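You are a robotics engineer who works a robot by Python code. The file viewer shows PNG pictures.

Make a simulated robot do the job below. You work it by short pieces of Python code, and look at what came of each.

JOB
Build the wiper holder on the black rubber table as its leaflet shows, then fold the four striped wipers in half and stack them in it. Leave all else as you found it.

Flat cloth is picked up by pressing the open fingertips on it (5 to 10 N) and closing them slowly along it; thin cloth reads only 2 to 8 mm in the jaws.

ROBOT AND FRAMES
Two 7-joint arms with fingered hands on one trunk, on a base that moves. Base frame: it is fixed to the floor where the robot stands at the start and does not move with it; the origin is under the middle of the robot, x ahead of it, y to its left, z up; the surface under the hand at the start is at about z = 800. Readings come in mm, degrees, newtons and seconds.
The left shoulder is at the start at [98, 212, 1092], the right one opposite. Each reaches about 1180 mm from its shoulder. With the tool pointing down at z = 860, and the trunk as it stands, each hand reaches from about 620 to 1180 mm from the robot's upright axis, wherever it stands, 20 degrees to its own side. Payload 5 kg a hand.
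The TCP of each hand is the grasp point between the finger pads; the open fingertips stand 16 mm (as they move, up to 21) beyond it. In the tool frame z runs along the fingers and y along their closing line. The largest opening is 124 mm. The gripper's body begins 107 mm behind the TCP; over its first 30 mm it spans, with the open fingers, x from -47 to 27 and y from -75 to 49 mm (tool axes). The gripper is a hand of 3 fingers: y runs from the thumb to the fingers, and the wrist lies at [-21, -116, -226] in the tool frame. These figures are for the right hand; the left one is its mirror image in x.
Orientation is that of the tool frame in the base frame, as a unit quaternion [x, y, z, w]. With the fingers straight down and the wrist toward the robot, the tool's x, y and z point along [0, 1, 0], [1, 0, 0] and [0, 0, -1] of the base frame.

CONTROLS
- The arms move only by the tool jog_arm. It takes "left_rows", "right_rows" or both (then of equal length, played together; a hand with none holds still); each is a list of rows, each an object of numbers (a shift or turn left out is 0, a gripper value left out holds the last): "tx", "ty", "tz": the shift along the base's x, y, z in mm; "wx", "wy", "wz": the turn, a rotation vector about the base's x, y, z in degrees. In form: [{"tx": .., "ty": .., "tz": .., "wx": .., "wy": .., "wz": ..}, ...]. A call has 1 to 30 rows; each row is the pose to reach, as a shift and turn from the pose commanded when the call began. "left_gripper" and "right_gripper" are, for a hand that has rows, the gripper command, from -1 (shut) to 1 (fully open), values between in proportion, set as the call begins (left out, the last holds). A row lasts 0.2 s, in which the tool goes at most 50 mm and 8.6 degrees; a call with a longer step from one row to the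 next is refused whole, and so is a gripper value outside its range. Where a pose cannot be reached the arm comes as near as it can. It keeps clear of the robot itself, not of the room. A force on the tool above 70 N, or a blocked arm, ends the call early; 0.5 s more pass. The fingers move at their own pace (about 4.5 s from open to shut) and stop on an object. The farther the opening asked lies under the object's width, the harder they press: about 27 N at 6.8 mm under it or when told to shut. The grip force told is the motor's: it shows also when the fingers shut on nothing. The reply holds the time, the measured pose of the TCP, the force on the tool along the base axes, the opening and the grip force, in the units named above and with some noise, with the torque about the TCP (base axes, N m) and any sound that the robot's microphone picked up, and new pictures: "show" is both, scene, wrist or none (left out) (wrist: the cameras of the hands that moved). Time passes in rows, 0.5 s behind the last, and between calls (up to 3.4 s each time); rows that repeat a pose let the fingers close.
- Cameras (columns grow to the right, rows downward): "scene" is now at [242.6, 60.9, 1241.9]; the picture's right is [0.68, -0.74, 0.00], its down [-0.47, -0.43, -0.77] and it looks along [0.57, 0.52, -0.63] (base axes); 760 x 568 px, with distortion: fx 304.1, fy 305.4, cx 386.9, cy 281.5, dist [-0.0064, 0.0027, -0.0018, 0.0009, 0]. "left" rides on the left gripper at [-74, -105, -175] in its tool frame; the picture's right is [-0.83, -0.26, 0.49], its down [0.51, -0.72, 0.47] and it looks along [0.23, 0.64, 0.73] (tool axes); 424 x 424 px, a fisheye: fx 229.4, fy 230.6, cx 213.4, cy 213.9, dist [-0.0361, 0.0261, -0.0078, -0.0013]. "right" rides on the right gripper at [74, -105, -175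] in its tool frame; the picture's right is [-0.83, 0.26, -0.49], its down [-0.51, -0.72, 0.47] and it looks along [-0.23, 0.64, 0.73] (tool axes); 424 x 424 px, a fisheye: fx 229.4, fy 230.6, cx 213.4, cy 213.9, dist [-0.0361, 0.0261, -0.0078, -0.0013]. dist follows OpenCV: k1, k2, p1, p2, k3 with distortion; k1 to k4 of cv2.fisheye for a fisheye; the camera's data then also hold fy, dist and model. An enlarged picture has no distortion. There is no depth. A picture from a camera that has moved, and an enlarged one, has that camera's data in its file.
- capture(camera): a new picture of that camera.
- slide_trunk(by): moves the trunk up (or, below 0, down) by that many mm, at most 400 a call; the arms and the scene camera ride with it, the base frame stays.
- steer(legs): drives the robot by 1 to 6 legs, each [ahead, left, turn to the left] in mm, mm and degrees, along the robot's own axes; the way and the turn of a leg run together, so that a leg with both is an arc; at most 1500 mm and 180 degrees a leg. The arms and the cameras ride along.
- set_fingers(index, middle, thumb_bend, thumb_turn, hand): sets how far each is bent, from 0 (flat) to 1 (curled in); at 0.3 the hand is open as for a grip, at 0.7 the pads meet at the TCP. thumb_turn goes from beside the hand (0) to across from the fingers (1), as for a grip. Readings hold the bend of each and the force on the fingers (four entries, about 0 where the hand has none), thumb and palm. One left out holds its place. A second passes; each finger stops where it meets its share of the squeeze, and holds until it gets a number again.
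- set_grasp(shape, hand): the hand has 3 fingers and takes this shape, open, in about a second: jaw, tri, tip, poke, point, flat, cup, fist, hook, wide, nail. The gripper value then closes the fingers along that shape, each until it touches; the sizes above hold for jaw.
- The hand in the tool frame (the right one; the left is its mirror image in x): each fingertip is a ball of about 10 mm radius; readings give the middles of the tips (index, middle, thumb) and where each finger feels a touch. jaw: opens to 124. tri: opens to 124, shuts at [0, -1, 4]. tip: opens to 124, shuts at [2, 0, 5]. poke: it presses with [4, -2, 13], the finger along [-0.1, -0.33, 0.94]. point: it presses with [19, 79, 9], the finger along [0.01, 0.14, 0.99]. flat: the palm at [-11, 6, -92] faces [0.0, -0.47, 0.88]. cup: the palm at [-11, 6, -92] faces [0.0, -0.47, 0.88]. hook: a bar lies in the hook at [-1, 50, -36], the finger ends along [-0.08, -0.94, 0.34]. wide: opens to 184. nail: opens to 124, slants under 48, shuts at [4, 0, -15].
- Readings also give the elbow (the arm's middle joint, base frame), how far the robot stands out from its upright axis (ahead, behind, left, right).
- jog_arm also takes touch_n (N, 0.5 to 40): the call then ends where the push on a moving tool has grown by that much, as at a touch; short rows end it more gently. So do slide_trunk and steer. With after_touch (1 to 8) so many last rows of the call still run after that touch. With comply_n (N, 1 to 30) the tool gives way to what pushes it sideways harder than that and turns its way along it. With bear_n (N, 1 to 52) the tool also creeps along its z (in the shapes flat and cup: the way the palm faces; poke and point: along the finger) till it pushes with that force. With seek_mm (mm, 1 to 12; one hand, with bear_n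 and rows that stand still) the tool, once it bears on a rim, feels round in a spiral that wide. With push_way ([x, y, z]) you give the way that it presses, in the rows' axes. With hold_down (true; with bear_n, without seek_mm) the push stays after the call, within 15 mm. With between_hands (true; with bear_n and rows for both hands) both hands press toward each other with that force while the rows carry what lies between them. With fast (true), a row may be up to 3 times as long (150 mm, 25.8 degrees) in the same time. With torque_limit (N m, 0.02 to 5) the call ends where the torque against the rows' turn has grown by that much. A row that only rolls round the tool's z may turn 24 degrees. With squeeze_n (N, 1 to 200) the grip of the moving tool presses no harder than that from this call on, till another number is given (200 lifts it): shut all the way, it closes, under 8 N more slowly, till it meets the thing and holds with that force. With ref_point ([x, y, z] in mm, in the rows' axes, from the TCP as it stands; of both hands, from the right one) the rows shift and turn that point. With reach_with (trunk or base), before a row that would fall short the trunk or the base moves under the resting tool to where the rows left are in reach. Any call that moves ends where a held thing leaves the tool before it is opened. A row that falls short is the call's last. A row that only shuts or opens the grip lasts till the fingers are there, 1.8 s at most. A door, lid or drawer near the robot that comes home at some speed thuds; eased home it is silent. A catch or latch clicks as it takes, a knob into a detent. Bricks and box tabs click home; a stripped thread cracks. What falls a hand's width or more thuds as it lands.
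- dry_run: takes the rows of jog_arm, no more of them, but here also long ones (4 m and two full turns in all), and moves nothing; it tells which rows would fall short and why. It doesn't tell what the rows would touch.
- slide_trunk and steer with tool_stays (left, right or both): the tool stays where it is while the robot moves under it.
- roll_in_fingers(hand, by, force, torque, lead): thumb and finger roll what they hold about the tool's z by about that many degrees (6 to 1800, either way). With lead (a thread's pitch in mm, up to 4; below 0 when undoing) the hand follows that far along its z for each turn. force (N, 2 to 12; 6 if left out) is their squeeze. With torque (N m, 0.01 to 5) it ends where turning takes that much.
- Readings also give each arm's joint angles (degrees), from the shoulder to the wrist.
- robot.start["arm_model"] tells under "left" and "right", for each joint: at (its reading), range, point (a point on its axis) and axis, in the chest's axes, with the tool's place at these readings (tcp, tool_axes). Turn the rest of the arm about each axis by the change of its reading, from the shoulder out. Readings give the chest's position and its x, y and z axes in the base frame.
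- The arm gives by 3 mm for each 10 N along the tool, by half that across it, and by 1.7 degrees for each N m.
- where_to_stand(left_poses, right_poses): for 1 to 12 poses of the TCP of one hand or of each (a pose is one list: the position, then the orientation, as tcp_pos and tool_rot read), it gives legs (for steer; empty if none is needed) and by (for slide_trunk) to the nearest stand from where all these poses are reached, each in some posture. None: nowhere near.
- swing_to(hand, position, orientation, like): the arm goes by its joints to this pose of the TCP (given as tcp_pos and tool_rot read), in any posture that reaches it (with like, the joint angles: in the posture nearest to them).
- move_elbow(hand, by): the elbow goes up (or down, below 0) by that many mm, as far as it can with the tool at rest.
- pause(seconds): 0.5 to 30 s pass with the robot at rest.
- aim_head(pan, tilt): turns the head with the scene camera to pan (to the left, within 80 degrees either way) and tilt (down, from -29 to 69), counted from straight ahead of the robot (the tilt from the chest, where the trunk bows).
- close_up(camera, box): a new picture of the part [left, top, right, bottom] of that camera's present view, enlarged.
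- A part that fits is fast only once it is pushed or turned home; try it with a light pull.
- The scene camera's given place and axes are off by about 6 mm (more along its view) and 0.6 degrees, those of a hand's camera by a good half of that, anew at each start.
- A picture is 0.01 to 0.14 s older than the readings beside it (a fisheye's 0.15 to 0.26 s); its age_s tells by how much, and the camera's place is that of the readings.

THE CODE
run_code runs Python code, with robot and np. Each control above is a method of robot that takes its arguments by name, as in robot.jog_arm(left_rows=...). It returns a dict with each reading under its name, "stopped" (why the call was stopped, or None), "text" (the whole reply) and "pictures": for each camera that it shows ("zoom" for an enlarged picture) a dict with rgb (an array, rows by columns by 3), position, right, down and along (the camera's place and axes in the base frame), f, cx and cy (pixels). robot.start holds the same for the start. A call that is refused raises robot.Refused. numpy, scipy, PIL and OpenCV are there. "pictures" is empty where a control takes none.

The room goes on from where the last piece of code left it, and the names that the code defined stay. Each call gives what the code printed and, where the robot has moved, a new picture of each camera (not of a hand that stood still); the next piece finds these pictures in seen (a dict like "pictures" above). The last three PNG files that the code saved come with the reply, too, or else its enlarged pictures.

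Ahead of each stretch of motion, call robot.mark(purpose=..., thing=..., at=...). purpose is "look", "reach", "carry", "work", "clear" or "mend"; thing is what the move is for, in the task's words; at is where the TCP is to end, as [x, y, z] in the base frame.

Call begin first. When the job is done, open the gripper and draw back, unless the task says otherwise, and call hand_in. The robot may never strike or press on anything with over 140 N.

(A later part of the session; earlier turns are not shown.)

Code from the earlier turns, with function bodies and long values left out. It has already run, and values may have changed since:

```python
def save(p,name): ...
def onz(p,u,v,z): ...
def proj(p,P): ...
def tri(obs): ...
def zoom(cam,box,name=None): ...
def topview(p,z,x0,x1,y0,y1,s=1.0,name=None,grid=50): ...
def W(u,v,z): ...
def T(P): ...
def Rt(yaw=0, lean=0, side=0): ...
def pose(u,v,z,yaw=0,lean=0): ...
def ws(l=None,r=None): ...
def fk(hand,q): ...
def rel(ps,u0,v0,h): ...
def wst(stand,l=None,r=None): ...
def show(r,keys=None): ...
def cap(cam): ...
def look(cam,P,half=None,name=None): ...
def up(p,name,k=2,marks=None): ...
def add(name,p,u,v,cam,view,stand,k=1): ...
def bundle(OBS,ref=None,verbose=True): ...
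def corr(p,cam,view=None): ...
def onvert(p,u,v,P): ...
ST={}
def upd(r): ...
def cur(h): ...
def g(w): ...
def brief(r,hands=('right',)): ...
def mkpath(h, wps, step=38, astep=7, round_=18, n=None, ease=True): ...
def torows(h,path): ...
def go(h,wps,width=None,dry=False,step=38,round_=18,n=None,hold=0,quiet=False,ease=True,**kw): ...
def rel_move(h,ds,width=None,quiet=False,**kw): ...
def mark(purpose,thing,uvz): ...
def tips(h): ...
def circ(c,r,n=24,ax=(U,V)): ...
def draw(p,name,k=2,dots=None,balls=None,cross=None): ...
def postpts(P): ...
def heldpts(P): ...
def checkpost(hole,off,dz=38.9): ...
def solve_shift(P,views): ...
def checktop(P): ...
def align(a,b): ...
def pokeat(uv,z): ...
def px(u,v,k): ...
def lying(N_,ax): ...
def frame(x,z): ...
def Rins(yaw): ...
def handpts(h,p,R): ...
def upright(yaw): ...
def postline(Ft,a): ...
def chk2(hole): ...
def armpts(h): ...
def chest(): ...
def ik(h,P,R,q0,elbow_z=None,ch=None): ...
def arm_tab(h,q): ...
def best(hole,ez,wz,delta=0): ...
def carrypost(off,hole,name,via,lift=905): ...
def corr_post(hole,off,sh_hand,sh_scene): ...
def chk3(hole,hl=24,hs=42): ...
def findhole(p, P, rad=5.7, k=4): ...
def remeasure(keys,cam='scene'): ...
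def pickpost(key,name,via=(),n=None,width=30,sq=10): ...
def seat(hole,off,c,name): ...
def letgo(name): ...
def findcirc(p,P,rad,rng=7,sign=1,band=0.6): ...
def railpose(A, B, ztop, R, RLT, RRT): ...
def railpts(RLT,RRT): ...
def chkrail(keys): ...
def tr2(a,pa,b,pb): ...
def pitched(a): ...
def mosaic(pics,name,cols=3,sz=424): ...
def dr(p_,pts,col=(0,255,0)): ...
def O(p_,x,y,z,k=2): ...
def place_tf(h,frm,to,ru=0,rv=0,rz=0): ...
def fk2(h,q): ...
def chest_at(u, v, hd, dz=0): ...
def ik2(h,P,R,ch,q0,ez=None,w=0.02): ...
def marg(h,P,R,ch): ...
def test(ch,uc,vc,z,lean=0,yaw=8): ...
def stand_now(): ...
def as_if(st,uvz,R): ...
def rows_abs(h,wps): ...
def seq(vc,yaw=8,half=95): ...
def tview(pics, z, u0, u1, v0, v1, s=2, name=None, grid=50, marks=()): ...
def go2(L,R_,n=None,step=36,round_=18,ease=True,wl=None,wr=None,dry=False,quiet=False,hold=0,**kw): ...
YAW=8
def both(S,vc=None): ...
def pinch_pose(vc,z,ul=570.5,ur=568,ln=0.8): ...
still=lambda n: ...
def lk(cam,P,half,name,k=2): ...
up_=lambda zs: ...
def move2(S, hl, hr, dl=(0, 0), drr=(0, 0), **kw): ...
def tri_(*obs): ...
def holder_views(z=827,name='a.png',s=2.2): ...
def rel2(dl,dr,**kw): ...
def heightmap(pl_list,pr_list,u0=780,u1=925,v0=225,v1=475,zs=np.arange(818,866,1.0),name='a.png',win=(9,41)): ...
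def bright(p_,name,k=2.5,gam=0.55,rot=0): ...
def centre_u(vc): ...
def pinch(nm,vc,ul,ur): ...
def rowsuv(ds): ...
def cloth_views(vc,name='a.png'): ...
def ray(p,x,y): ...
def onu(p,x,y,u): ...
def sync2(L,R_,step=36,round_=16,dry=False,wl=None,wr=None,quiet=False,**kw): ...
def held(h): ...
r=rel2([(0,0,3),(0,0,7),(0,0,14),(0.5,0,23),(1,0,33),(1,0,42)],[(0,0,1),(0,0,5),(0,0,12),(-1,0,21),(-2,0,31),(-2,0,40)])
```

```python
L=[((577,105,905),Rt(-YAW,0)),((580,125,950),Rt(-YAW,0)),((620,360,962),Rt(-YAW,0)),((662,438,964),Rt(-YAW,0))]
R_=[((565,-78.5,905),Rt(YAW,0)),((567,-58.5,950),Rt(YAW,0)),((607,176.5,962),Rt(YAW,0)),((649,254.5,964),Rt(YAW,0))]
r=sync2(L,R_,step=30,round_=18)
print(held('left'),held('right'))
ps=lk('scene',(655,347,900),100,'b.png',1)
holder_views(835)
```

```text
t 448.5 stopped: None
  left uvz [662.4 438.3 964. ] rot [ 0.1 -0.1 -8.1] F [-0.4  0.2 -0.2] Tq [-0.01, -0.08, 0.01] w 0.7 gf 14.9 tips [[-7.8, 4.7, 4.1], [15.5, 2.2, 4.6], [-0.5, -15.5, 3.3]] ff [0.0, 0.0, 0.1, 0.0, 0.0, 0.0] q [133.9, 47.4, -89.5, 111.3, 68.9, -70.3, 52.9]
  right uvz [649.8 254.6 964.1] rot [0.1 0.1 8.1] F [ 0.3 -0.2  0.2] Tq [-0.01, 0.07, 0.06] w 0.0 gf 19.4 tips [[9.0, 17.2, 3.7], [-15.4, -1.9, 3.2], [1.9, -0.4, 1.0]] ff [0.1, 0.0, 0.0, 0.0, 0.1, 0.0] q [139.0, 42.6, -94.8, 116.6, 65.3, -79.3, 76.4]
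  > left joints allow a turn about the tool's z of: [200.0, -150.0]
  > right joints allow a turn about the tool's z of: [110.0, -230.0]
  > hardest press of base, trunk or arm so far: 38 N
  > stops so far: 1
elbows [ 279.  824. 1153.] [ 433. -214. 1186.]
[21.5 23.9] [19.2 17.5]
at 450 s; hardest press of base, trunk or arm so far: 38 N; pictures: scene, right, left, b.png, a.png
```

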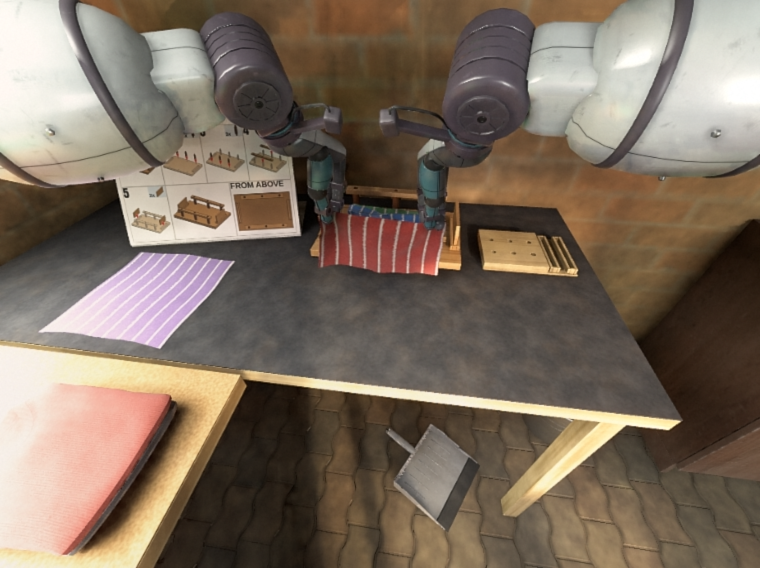

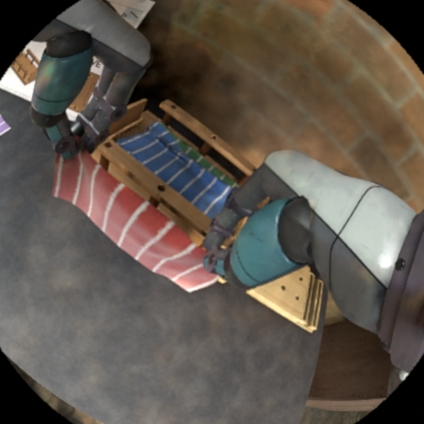

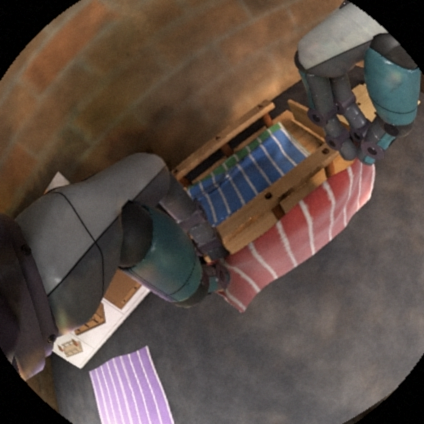

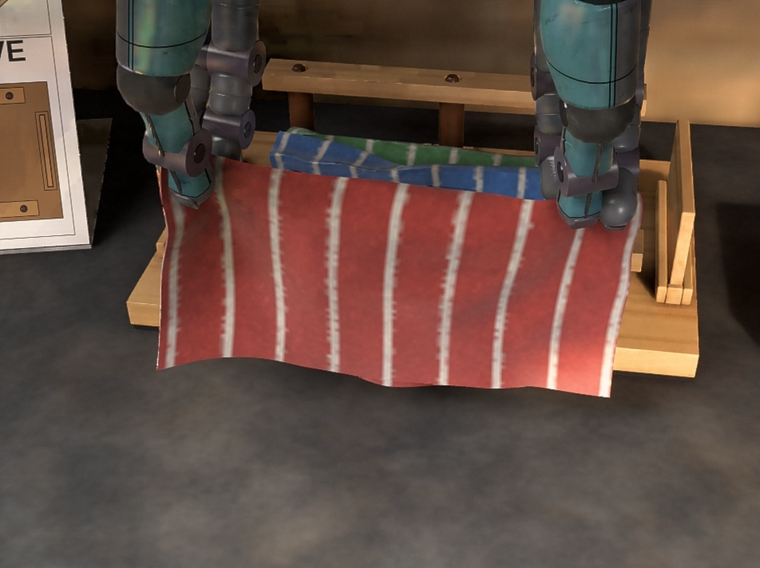

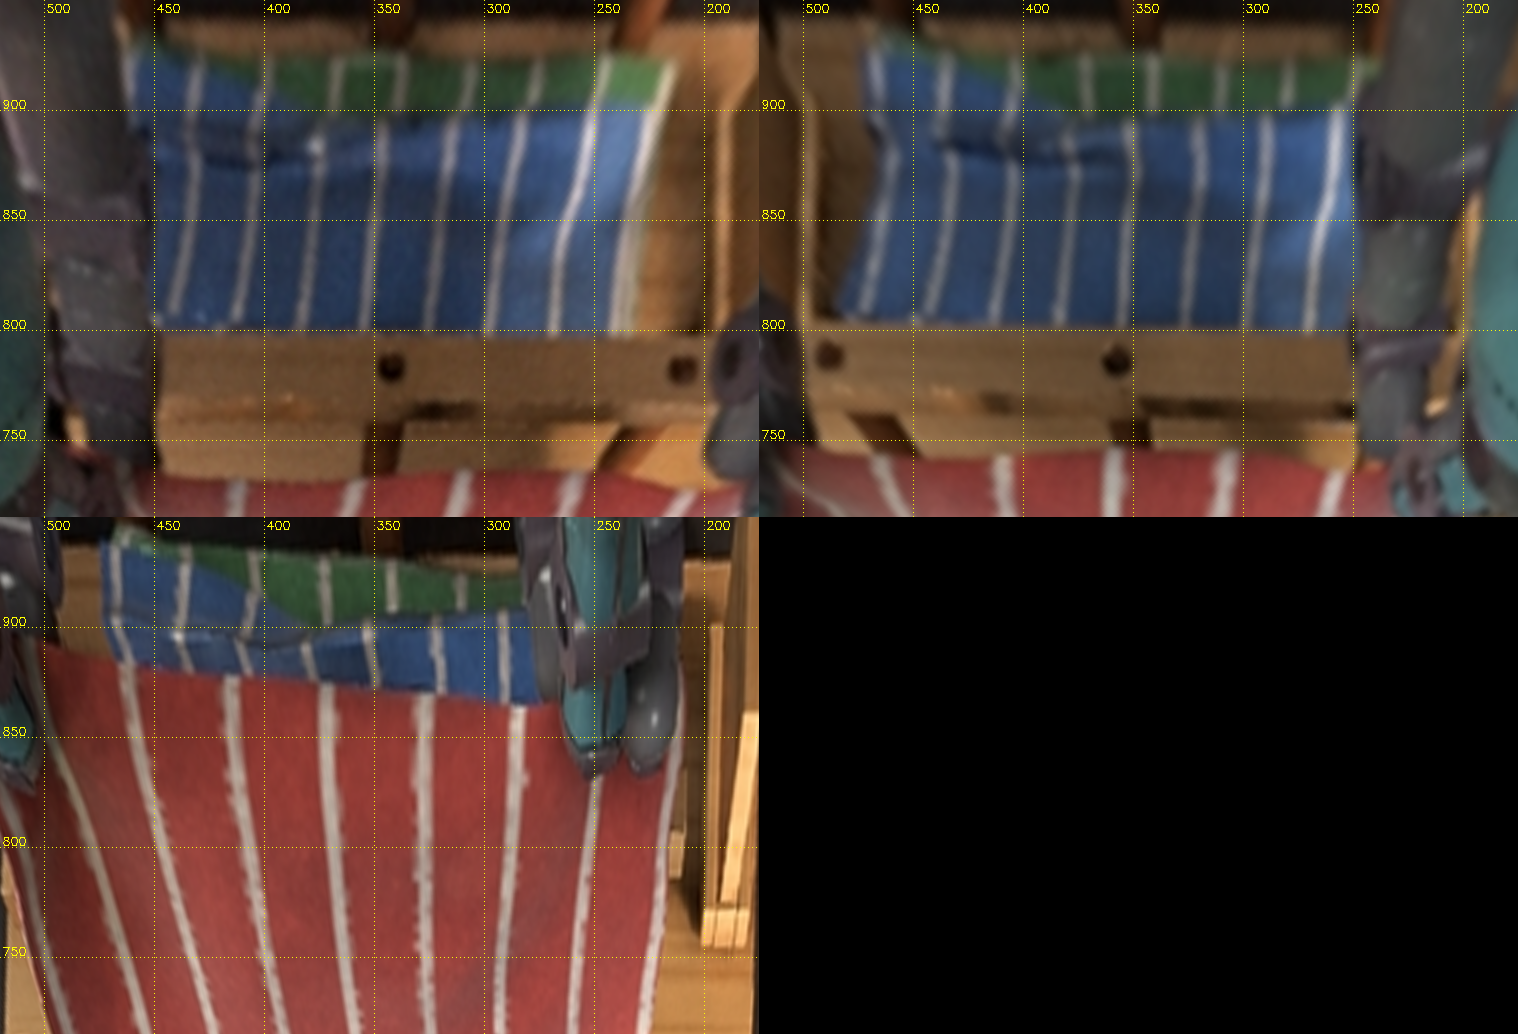

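```python
L=[((705,439,966),Rt(-YAW,1)),((770,440,960),Rt(-YAW,4)),((822,440,920),Rt(-YAW,8)),((854,440,881),Rt(-YAW,12)),((891,440,869),Rt(-YAW,14))]
R_=[((692,255.5,966),Rt(YAW,1)),((757,256.5,960),Rt(YAW,4)),((809,256.5,920),Rt(YAW,8)),((841,256.5,882),Rt(YAW,12)),((879,256.5,871),Rt(YAW,14))]
r=sync2(L,R_,step=20,round_=10)
print(held('left'),held('right'))
holder_views(840)
pz=lk('scene',(830,347,850),70,'b.png',1)
```

```text
t 453.3 stopped: None
  left uvz [890.9 439.8 868.7] rot [ -0.9 -13.9  -8. ] F [-0.7  0.2  0.1] Tq [-0.02, -0.07, 0.0] w 0.7 gf 14.8 tips [[-7.8, 4.7, 4.1], [15.5, 2.2, 4.6], [-0.5, -15.5, 3.3]] ff [0.1, 0.0, 0.1, 0.0, 0.0, 0.0] q [122.8, 32.9, -90.9, 79.7, 54.1, -46.4, 46.0]
  right uvz [878.3 256.4 871. ] rot [  0.7 -13.9   8. ] F [ 0.4 -0.1  0.3] Tq [-0.03, 0.1, 0.06] w 0.0 gf 20.0 tips [[9.0, 17.2, 3.7], [-14.5, -3.0, 1.8], [1.9, -0.4, 1.0]] ff [0.0, 0.0, 0.0, 0.1, 0.0, 0.0] q [128.6, 34.6, -99.3, 88.8, 44.9, -57.3, 70.8]
  > left joints allow a turn about the tool's z of: [100.0, -130.0]
  > right joints allow a turn about the tool's z of: [150.0, -140.0]
  > hardest press of base, trunk or arm so far: 38 N
  > stops so far: 1
elbows [ 365.  736. 1081.] [ 473. -154. 1118.]
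[21.5 23.9] [19.2 16.6]
at 453 s; hardest press of base, trunk or arm so far: 38 N; pictures: scene, right, left, a.png, b.png
```

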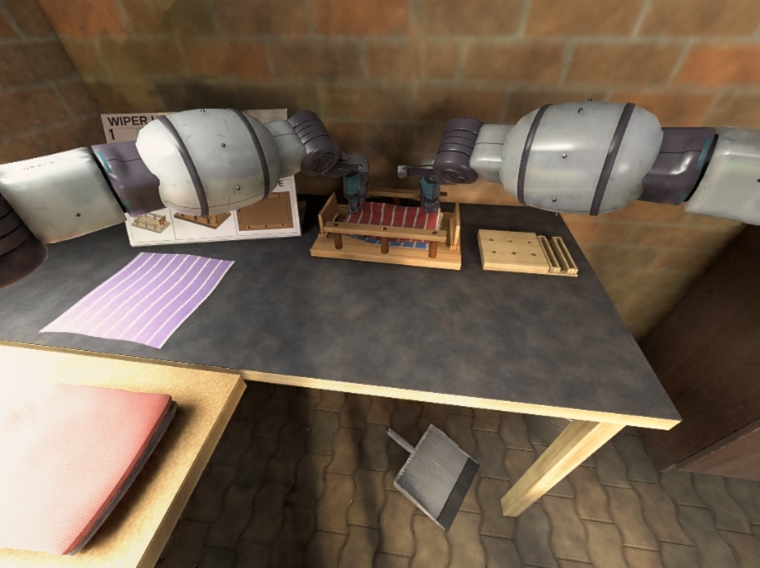

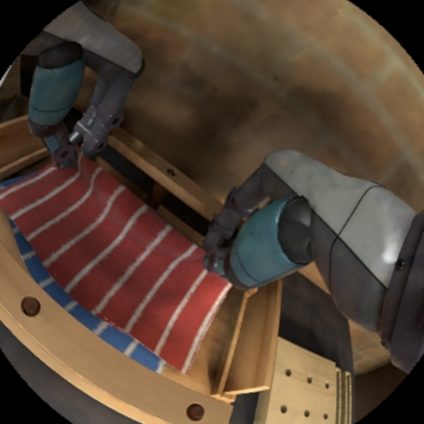

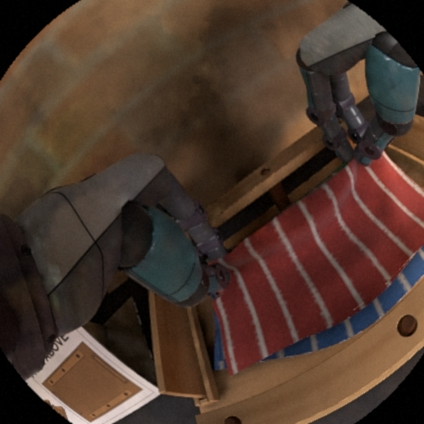

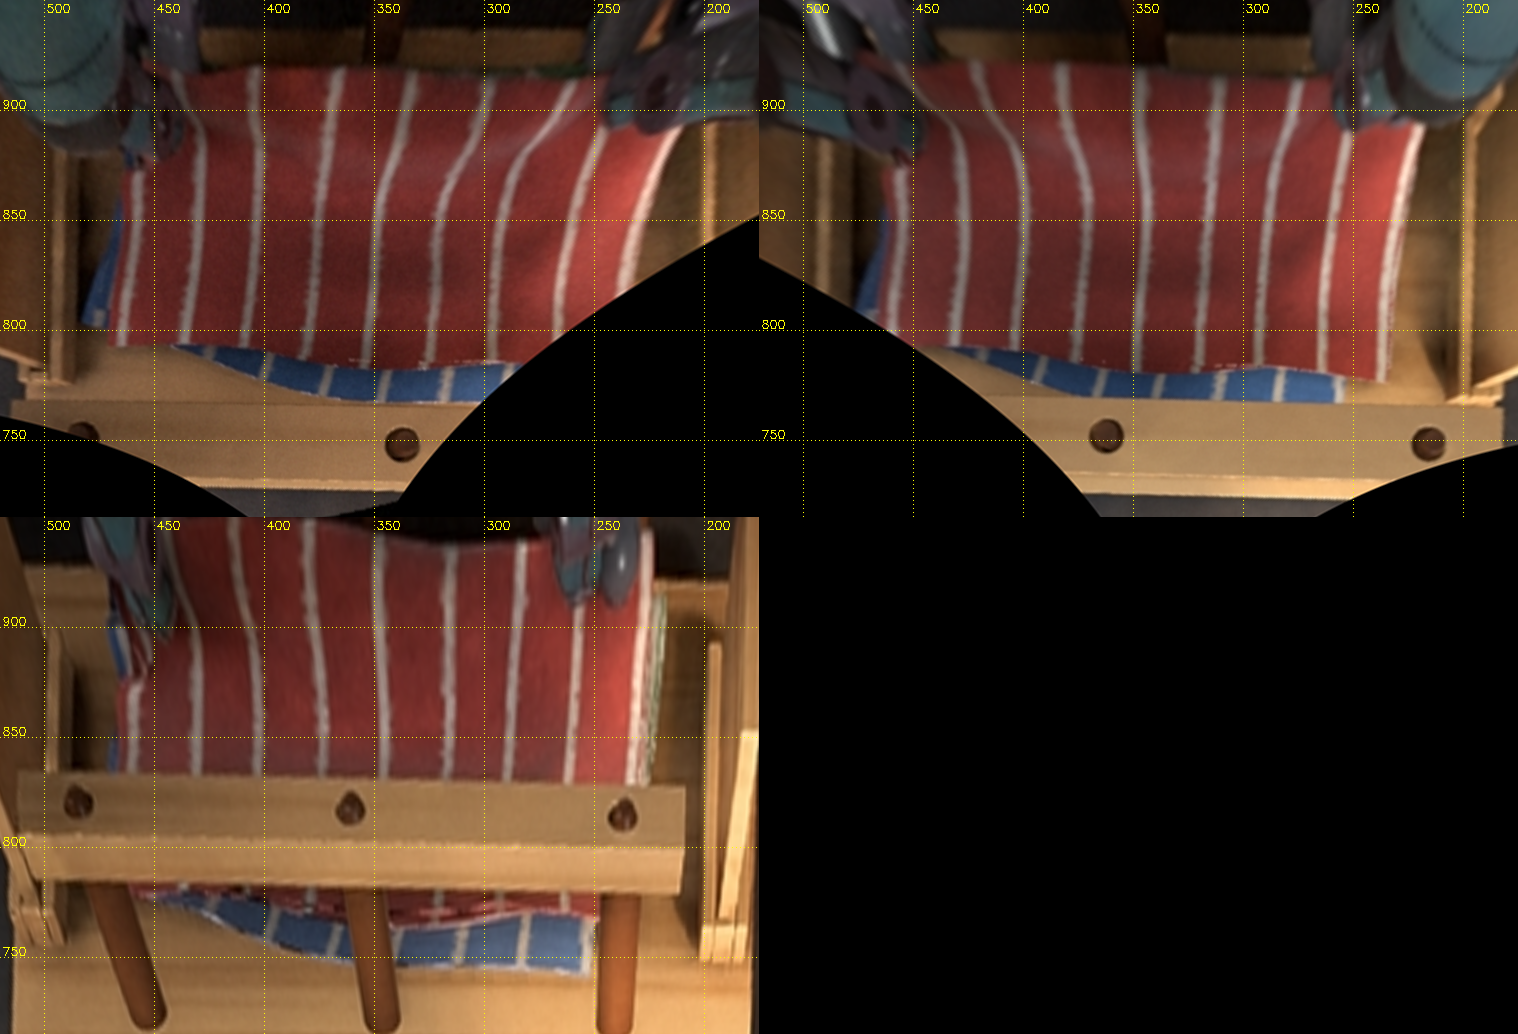

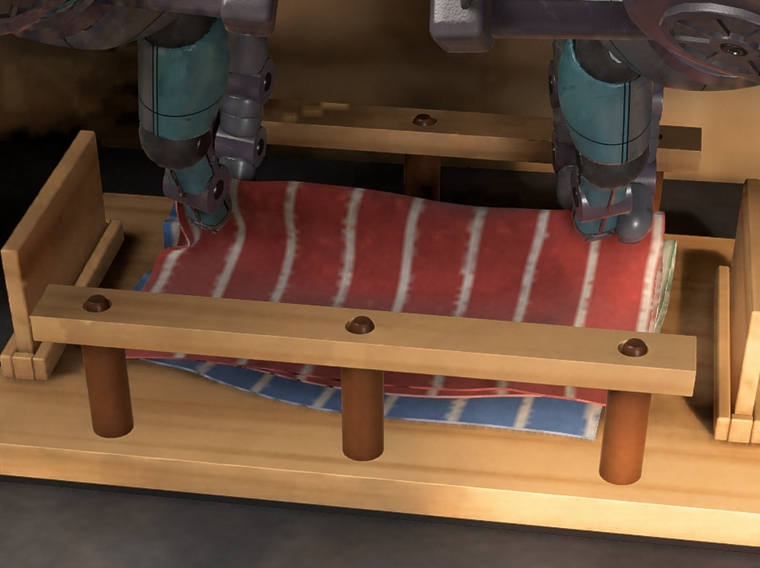

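```python
mark('clear','red wiper',(845,440,940))
r=rel2([(-1,0,-1),(-3,0,-3),(-5,0,-4),(-6,0,-4),(-7,0,-2),(-8,0,4),(-9,0,14),(-12,0,28),(-19,0,46),(-30,0,61),(-44,0,70)],[(0,0,-1),(1,0,-3),(1,0,-4),(1,0,-4),(1,0,-2),(0,0,4),(-1,0,14),(-4,0,28),(-10,0,45),(-20,0,60),(-33,0,68)],left_gripper=g(22),right_gripper=g(22)); brief(r,('left','right'))
holder_views(840)
pz=lk('scene',(830,347,850),70,'b.png',1)
ps=corr(look('scene',W(568,824,804),130),'scene')
raw,us,vs=tview(ps,803.5,415,725,670,980,2.2,'c.png',grid=50)
```

```text
t 456.1 stopped: None
  left uvz [846.9 439.2 939. ] rot [ -0.8 -14.   -8. ] F [-0.3  0.4  0. ] Tq [-0.04, -0.05, -0.03] w 20.1 gf 0.0 tips [[-8.5, 21.0, 4.0], [15.0, 21.5, 5.2], [0.7, -21.9, 4.0]] ff [0.0, 0.0, 0.0, 0.1, 0.1, 0.0] q [127.2, 37.3, -89.5, 88.8, 56.1, -52.5, 47.8]
  right uvz [845.5 256.3 938.3] rot [  0.7 -13.9   7.9] F [ 0.3 -0.6 -0.1] Tq [0.05, 0.05, 0.09] w 23.1 gf 0.0 tips [[9.4, 20.8, 4.7], [-15.9, 20.8, 5.1], [0.5, -21.6, 2.9]] ff [0.0, 0.0, 0.0, 0.0, 0.1, 0.1] q [132.6, 36.9, -96.9, 94.8, 48.5, -63.0, 69.9]
  > left joints allow a turn about the tool's z of: [130.0, -170.0]
  > right joints allow a turn about the tool's z of: [130.0, -200.0]
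  > hardest press of base, trunk or arm so far: 38 N
  > stops so far: 1
at 456 s; hardest press of base, trunk or arm so far: 38 N; pictures: scene, right, left, a.png, b.png, c.png
```

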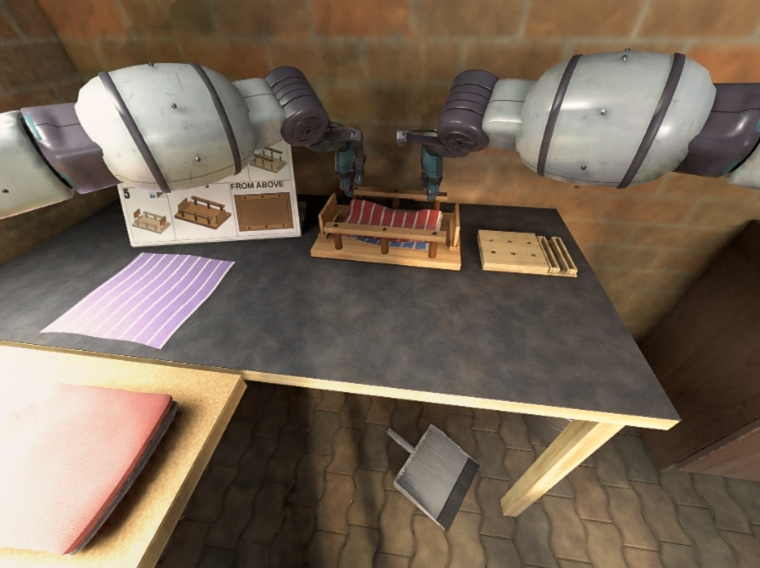

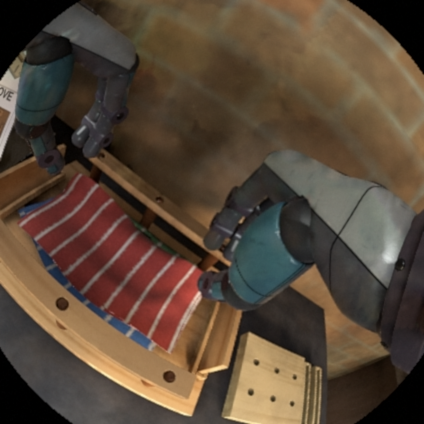

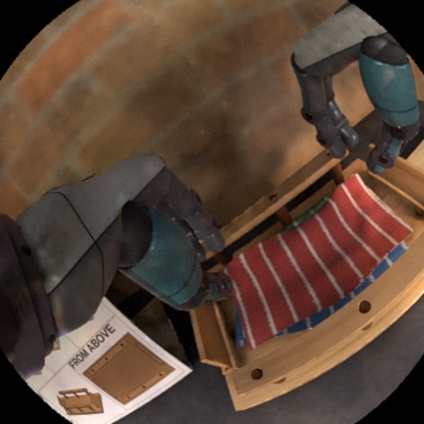

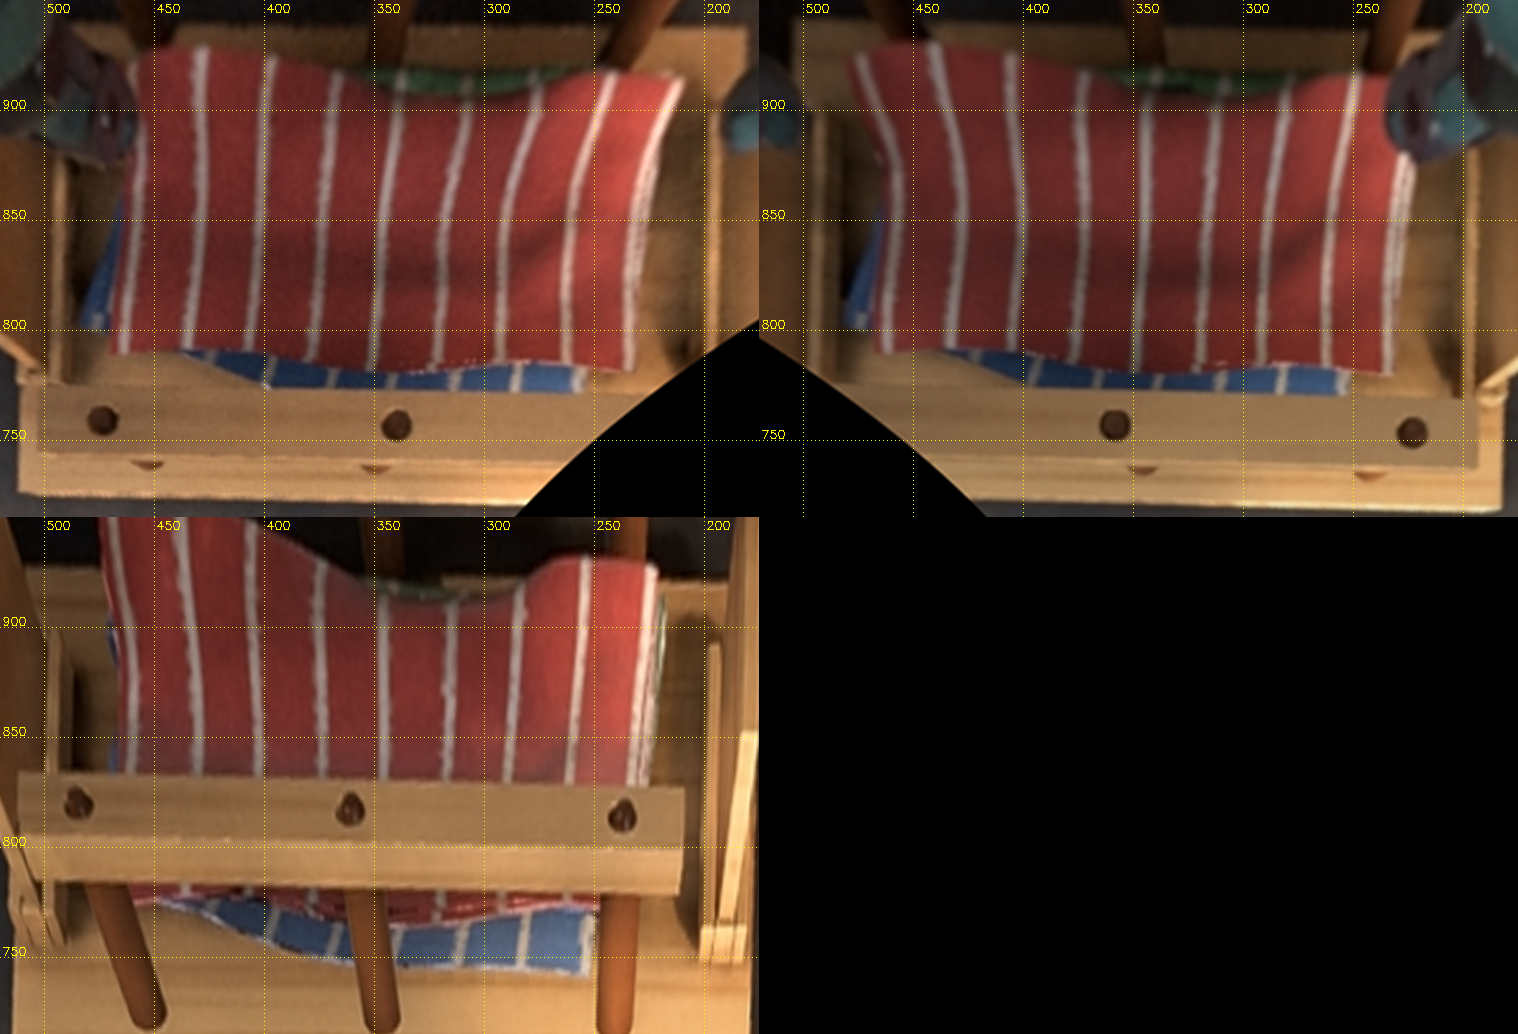

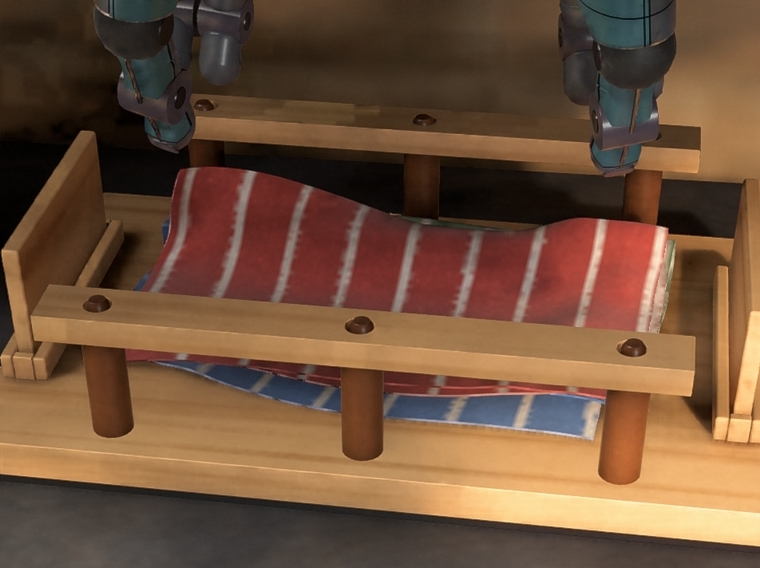

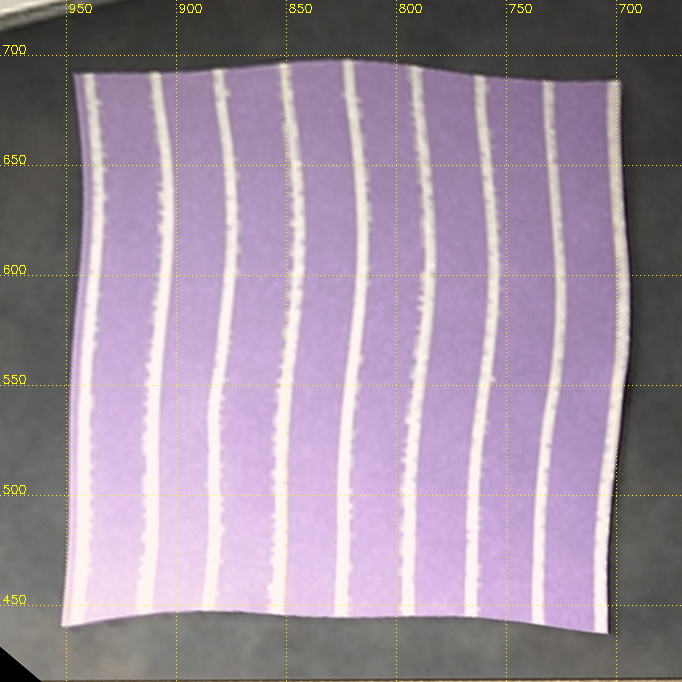

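```python
pl=corr(cap('left'),'left'); pr=corr(cap('right'),'right')
Zm,q_,us,vs=heightmap(pl,pr,785,925,235,470,zs=np.arange(825,880,1.0))
np.set_printoptions(linewidth=200)
vi=[np.argmin(abs(vs-v)) for v in (455,430,400,370,345,315,290,260,245)]
print('   v',vs[vi].round())
for u in range(915,785,-10):
    i=np.argmin(abs(us-u)); print(u,Zm[i,vi],q_[i,vi].round(1))
L=[((760,452,945),Rt(-YAW,9)),((650,560,935),Rt(-YAW,4)),((585,800,900),Rt(-YAW,1)),((572,905,862),Rt(-YAW,0)),((570.5,915,824),Rt(-YAW,0))]
R_=[((758,264,945),Rt(YAW,9)),((646,372,935),Rt(YAW,4)),((581,612,900),Rt(YAW,1)),((567.5,717,862),Rt(YAW,0)),((566,727,824),Rt(YAW,0))]
sync2(L,R_,step=38,dry=True)
```

```text
v [455. 430. 400. 370. 345. 315. 290. 260. 245.]
915 [856. 860. 855. 861. 842. 839. 841. 846. 874.] [0.7 0.6 0.3 0.6 0.7 0.7 0.8 0.5 0.5]
905 [864. 865. 863. 854. 849. 846. 849. 855. 855.] [0.4 0.5 0.9 0.9 0.7 0.8 0.8 0.7 0.7]
895 [842. 869. 862. 856. 851. 851. 853. 857. 858.] [0.7 1.  1.  1.  0.9 0.9 1.  1.  0.7]
885 [846. 853. 854. 854. 853. 853. 850. 849. 845.] [0.8 1.  1.  1.  1.  1.  1.  1.  0.9]
875 [847. 845. 848. 848. 849. 846. 841. 842. 843.] [0.8 1.  1.  1.  1.  1.  1.  1.  1. ]
865 [841. 839. 840. 840. 841. 838. 837. 839. 840.] [1. 1. 1. 1. 1. 1. 1. 1. 1.]
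855 [838. 837. 836. 836. 836. 835. 835. 838. 838.] [0.9 1.  1.  1.  1.  1.  1.  1.  1. ]
845 [838. 836. 835. 835. 835. 834. 834. 839. 839.] [1. 1. 1. 1. 1. 1. 1. 1. 1.]
835 [838. 837. 836. 835. 835. 834. 835. 838. 839.] [1. 1. 1. 1. 1. 1. 1. 1. 1.]
825 [838. 837. 837. 836. 836. 836. 836. 838. 839.] [1. 1. 1. 1. 1. 1. 1. 1. 1.]
815 [838. 837. 837. 837. 837. 837. 837. 838. 840.] [1. 1. 1. 1. 1. 1. 1. 1. 1.]
805 [836. 835. 836. 836. 836. 836. 837. 839. 840.] [1. 1. 1. 1. 1. 1. 1. 1. 1.]
795 [833. 834. 834. 835. 834. 834. 837. 839. 840.] [1. 1. 1. 1. 1. 1. 1. 1. 1.]
20 every row is in reach
left fingertips at the last pose, as now bent (base frame): [[415.0, 997.0, 819.0], [414.0, 1020.0, 819.0], [372.0, 1003.0, 820.0]]
right fingertips at the last pose, as now bent (base frame): [[441.0, 833.0, 819.0], [449.0, 810.0, 819.0], [403.0, 811.0, 821.0]]
[835. 441. 940.] [833. 257. 939.]
[808. 445. 942.] [807. 260. 941.]
[774. 451. 944.] [772. 264. 944.]
[745. 468. 944.] [742. 280. 943.]
[719. 492. 941.] [717. 304. 941.]
[694. 517. 939.] [691. 329. 939.]
[669. 541. 937.] [666. 353. 937.]
[649. 569. 934.] [645. 381. 934.]
[639. 602. 929.] [635. 414. 929.]
[629. 636. 924.] [625. 448. 924.]
[620. 670. 919.] [616. 482. 919.]
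[611. 704. 914.] [607. 516. 914.]
[602. 738. 909.] [598. 550. 909.]
[593. 772. 904.] [589. 584. 904.]
[585. 806. 897.] [581. 618. 897.]
[580. 839. 886.] [576. 651. 886.]
[576. 872. 874.] [572. 684. 874.]
[572. 901. 858.] [568. 713. 858.]
[571. 912. 836.] [566. 724. 836.]
[570. 915. 824.] [566. 727. 824.]
at 456 s; hardest press of base, trunk or arm so far: 38 N; pictures: scene
```

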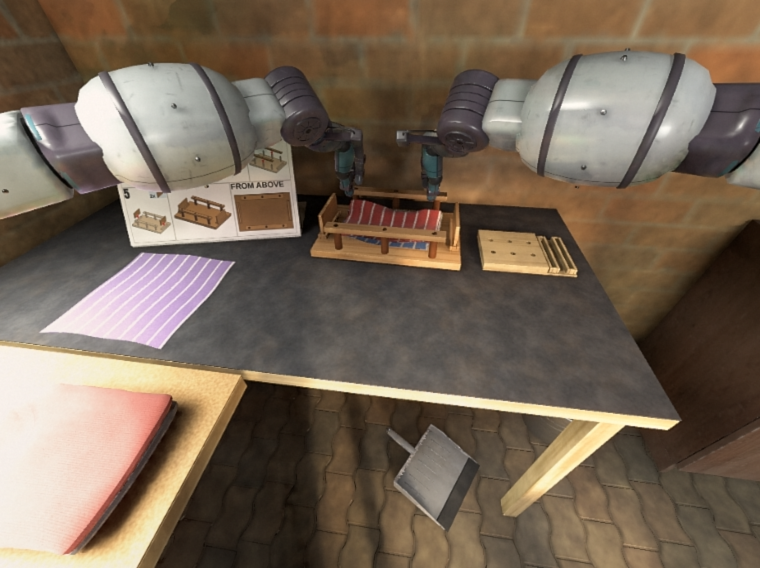

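```python
mark('reach','purple wiper',(570.5,915,817))
r=sync2(L,R_,step=38,wl=52,wr=52,quiet=True)
print(r['stopped'],r['left_torque'],r['right_torque'],r['left_wrist_force'],r['right_wrist_force'])
if not r['stopped']:
    r=robot.jog_arm(left_rows=still(6),right_rows=still(6),bear_n=7); upd(r); brief(r,('left','right'))
cloth_views(821)
```

```text
elbows [  17.  932. 1093.] [ 461.  248. 1074.]
None [-0.04, -0.04, -0.01] [0.01, 0.08, 0.06] [-0.3, 0.2, 0.2] [0.2, -0.3, 0.6]
t 462.3 stopped: None
  left uvz [569.7 914.9 818.6] rot [-0.2 -0.5 -8.1] F [-0.1  2.2  6.5] Tq [0.0, -0.24, 0.07] w 53.1 gf 0.0 tips [[-9.2, 36.9, 4.2], [16.0, 36.0, 4.6], [0.1, -37.0, 2.5]] ff [0.0, 0.0, 0.0, 0.0, 0.1, 0.1] q [121.8, 82.2, -92.7, 91.4, 94.7, -46.5, -8.4]
  right uvz [565.3 727.2 816.6] rot [ 0.2 -0.1  7.7] F [-0.3  0.1  7.4] Tq [-0.11, 0.17, 0.0] w 51.5 gf 0.0 tips [[9.3, 36.1, 5.4], [-14.9, 36.0, 5.5], [0.0, -37.2, 3.7]] ff [0.0, 0.0, 0.0, 0.0, 0.0, 0.0] q [121.7, -14.8, -93.2, 73.1, 50.0, -86.0, 90.3]
  > left joints allow a turn about the tool's z of: [160.0, -90.0]
  > right joints allow a turn about the tool's z of: [30.0, -130.0]
  > hardest press of base, trunk or arm so far: 38 N
  > stops so far: 1
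at 462 s; hardest press of base, trunk or arm so far: 38 N; pictures: scene, right, left, a.png
```

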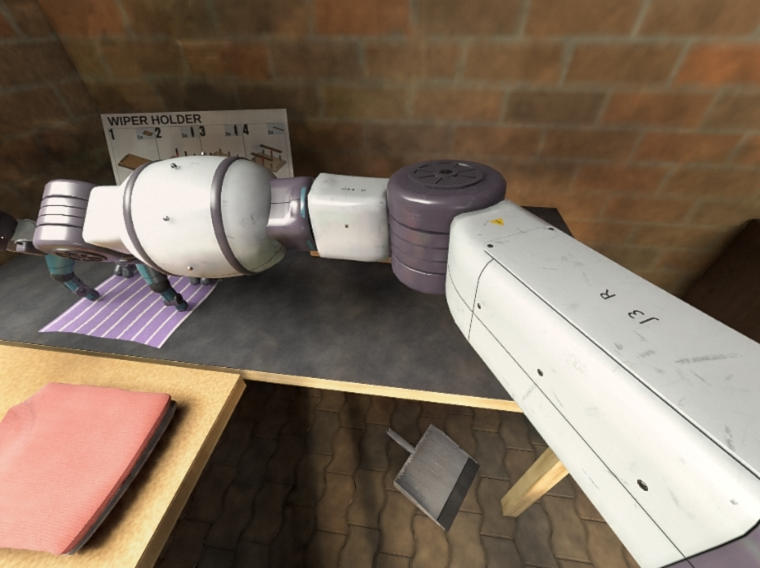

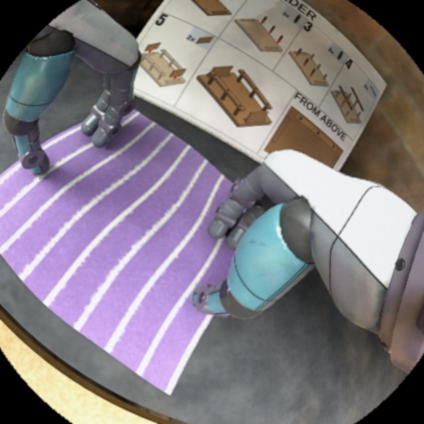

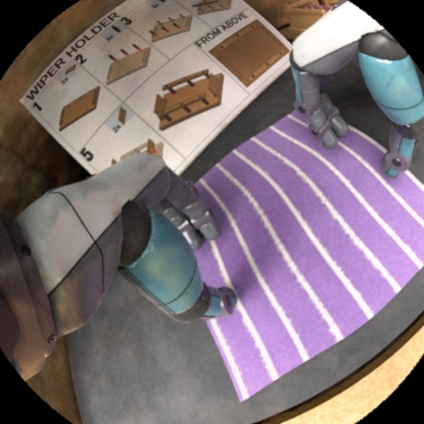

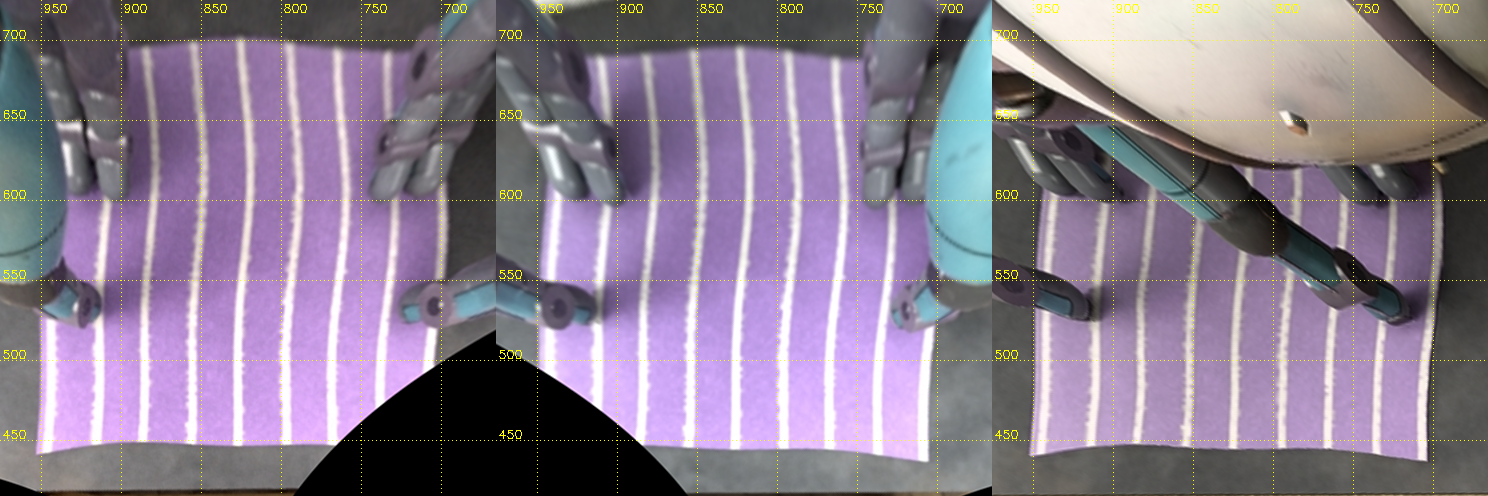

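```python
r=robot.jog_arm(left_rows=rowsuv([(0,0,0,-0.4)]+[(0,0,0,-0.7)]*3),right_rows=rowsuv([(0,0,0,0.05)]*4),bear_n=8); upd(r); brief(r,('left','right'))
```

```text
t 463.6 stopped: None
  left uvz [569.6 914.8 818.7] rot [ 0.  -0.4 -7.9] F [-0.9  1.3  9.2] Tq [-0.04, 0.13, 0.02] w 51.8 gf 0.1 tips [[-9.2, 36.9, 4.2], [16.0, 36.0, 4.6], [0.2, -36.9, 4.6]] ff [0.1, 0.0, 0.0, 0.0, 0.3, 0.0] q [121.7, 82.2, -92.6, 91.4, 94.4, -46.6, -8.1]
  right uvz [565.1 727.2 816.5] rot [0.4 0.2 7.6] F [0.4 0.7 7.6] Tq [-0.06, 0.18, -0.03] w 52.1 gf 0.1 tips [[7.5, 35.8, 4.8], [-16.0, 36.2, 5.1], [0.0, -37.2, 3.7]] ff [0.1, 0.0, 0.0, 0.0, 0.1, 0.0] q [121.6, -14.8, -93.0, 73.0, 50.1, -85.9, 90.2]
  > left joints allow a turn about the tool's z of: [160.0, -90.0]
  > right joints allow a turn about the tool's z of: [30.0, -130.0]
  > hardest press of base, trunk or arm so far: 38 N
  > stops so far: 1
at 464 s; hardest press of base, trunk or arm so far: 38 N; pictures: scene
```

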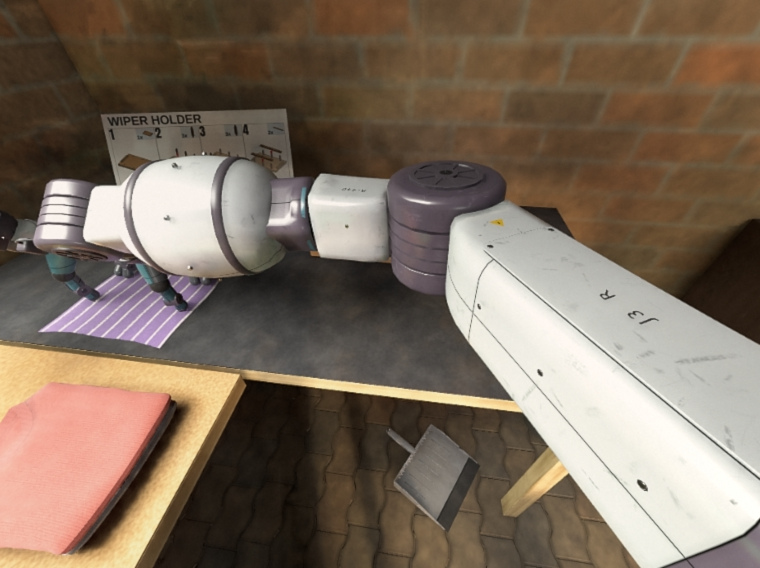

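```python
mark('work','purple wiper',(570,915,818))
r=robot.jog_arm(left_rows=rowsuv([(0,0,0,0.15)]*11),right_rows=rowsuv([(0,0,0,0.1)]*11),left_gripper=-1,right_gripper=-1,bear_n=8,squeeze_n=15); upd(r); brief(r,('left','right'))
print(held('left'),held('right'))
cloth_views(821)
p2=lk('left',(566,735,815),45,'b.png',1)
p3=lk('right',(570,907,815),45,'c.png',1)
```

```text
t 466.1 stopped: stopped in row 11 (left hand): the held thing left the tool; the commanded pose is now the measured one
  left uvz [572.5 914.6 818.9] rot [-0.3 -1.3 -7.9] F [ 1.6 -0.2  3.4] Tq [0.02, -0.05, -0.01] w 14.5 gf 0.1 tips [[-9.3, 25.4, 3.6], [16.4, 9.0, 4.8], [-0.8, -15.8, 3.1]] ff [0.1, 0.0, 0.1, 0.1, 0.2, 0.1] q [121.4, 82.3, -92.3, 91.5, 94.7, -45.7, -8.3]
  right uvz [566.2 727.6 815.3] rot [ 0.4 -0.1  7.8] F [-0.2 -0.2  0.3] Tq [0.05, -0.01, 0.06] w 19.5 gf 14.7 tips [[9.8, 15.8, 2.3], [-15.0, 12.5, 2.2], [2.3, -8.9, 0.1]] ff [0.0, 0.0, 0.0, 0.0, 0.0, 0.1] q [121.6, -14.7, -93.2, 73.3, 49.7, -85.8, 90.4]
  > left joints allow a turn about the tool's z of: [160.0, -90.0]
  > right joints allow a turn about the tool's z of: [30.0, -130.0]
  > hardest press of base, trunk or arm so far: 38 N
  > stops so far: 1
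  > stopped in row 11 (left hand): the held thing left the tool; the commanded pose is now the measured one
[42.1 30.2] [25.9 27.6]
at 467 s; hardest press of base, trunk or arm so far: 38 N; pictures: scene, right, left, a.png, b.png, c.png
```

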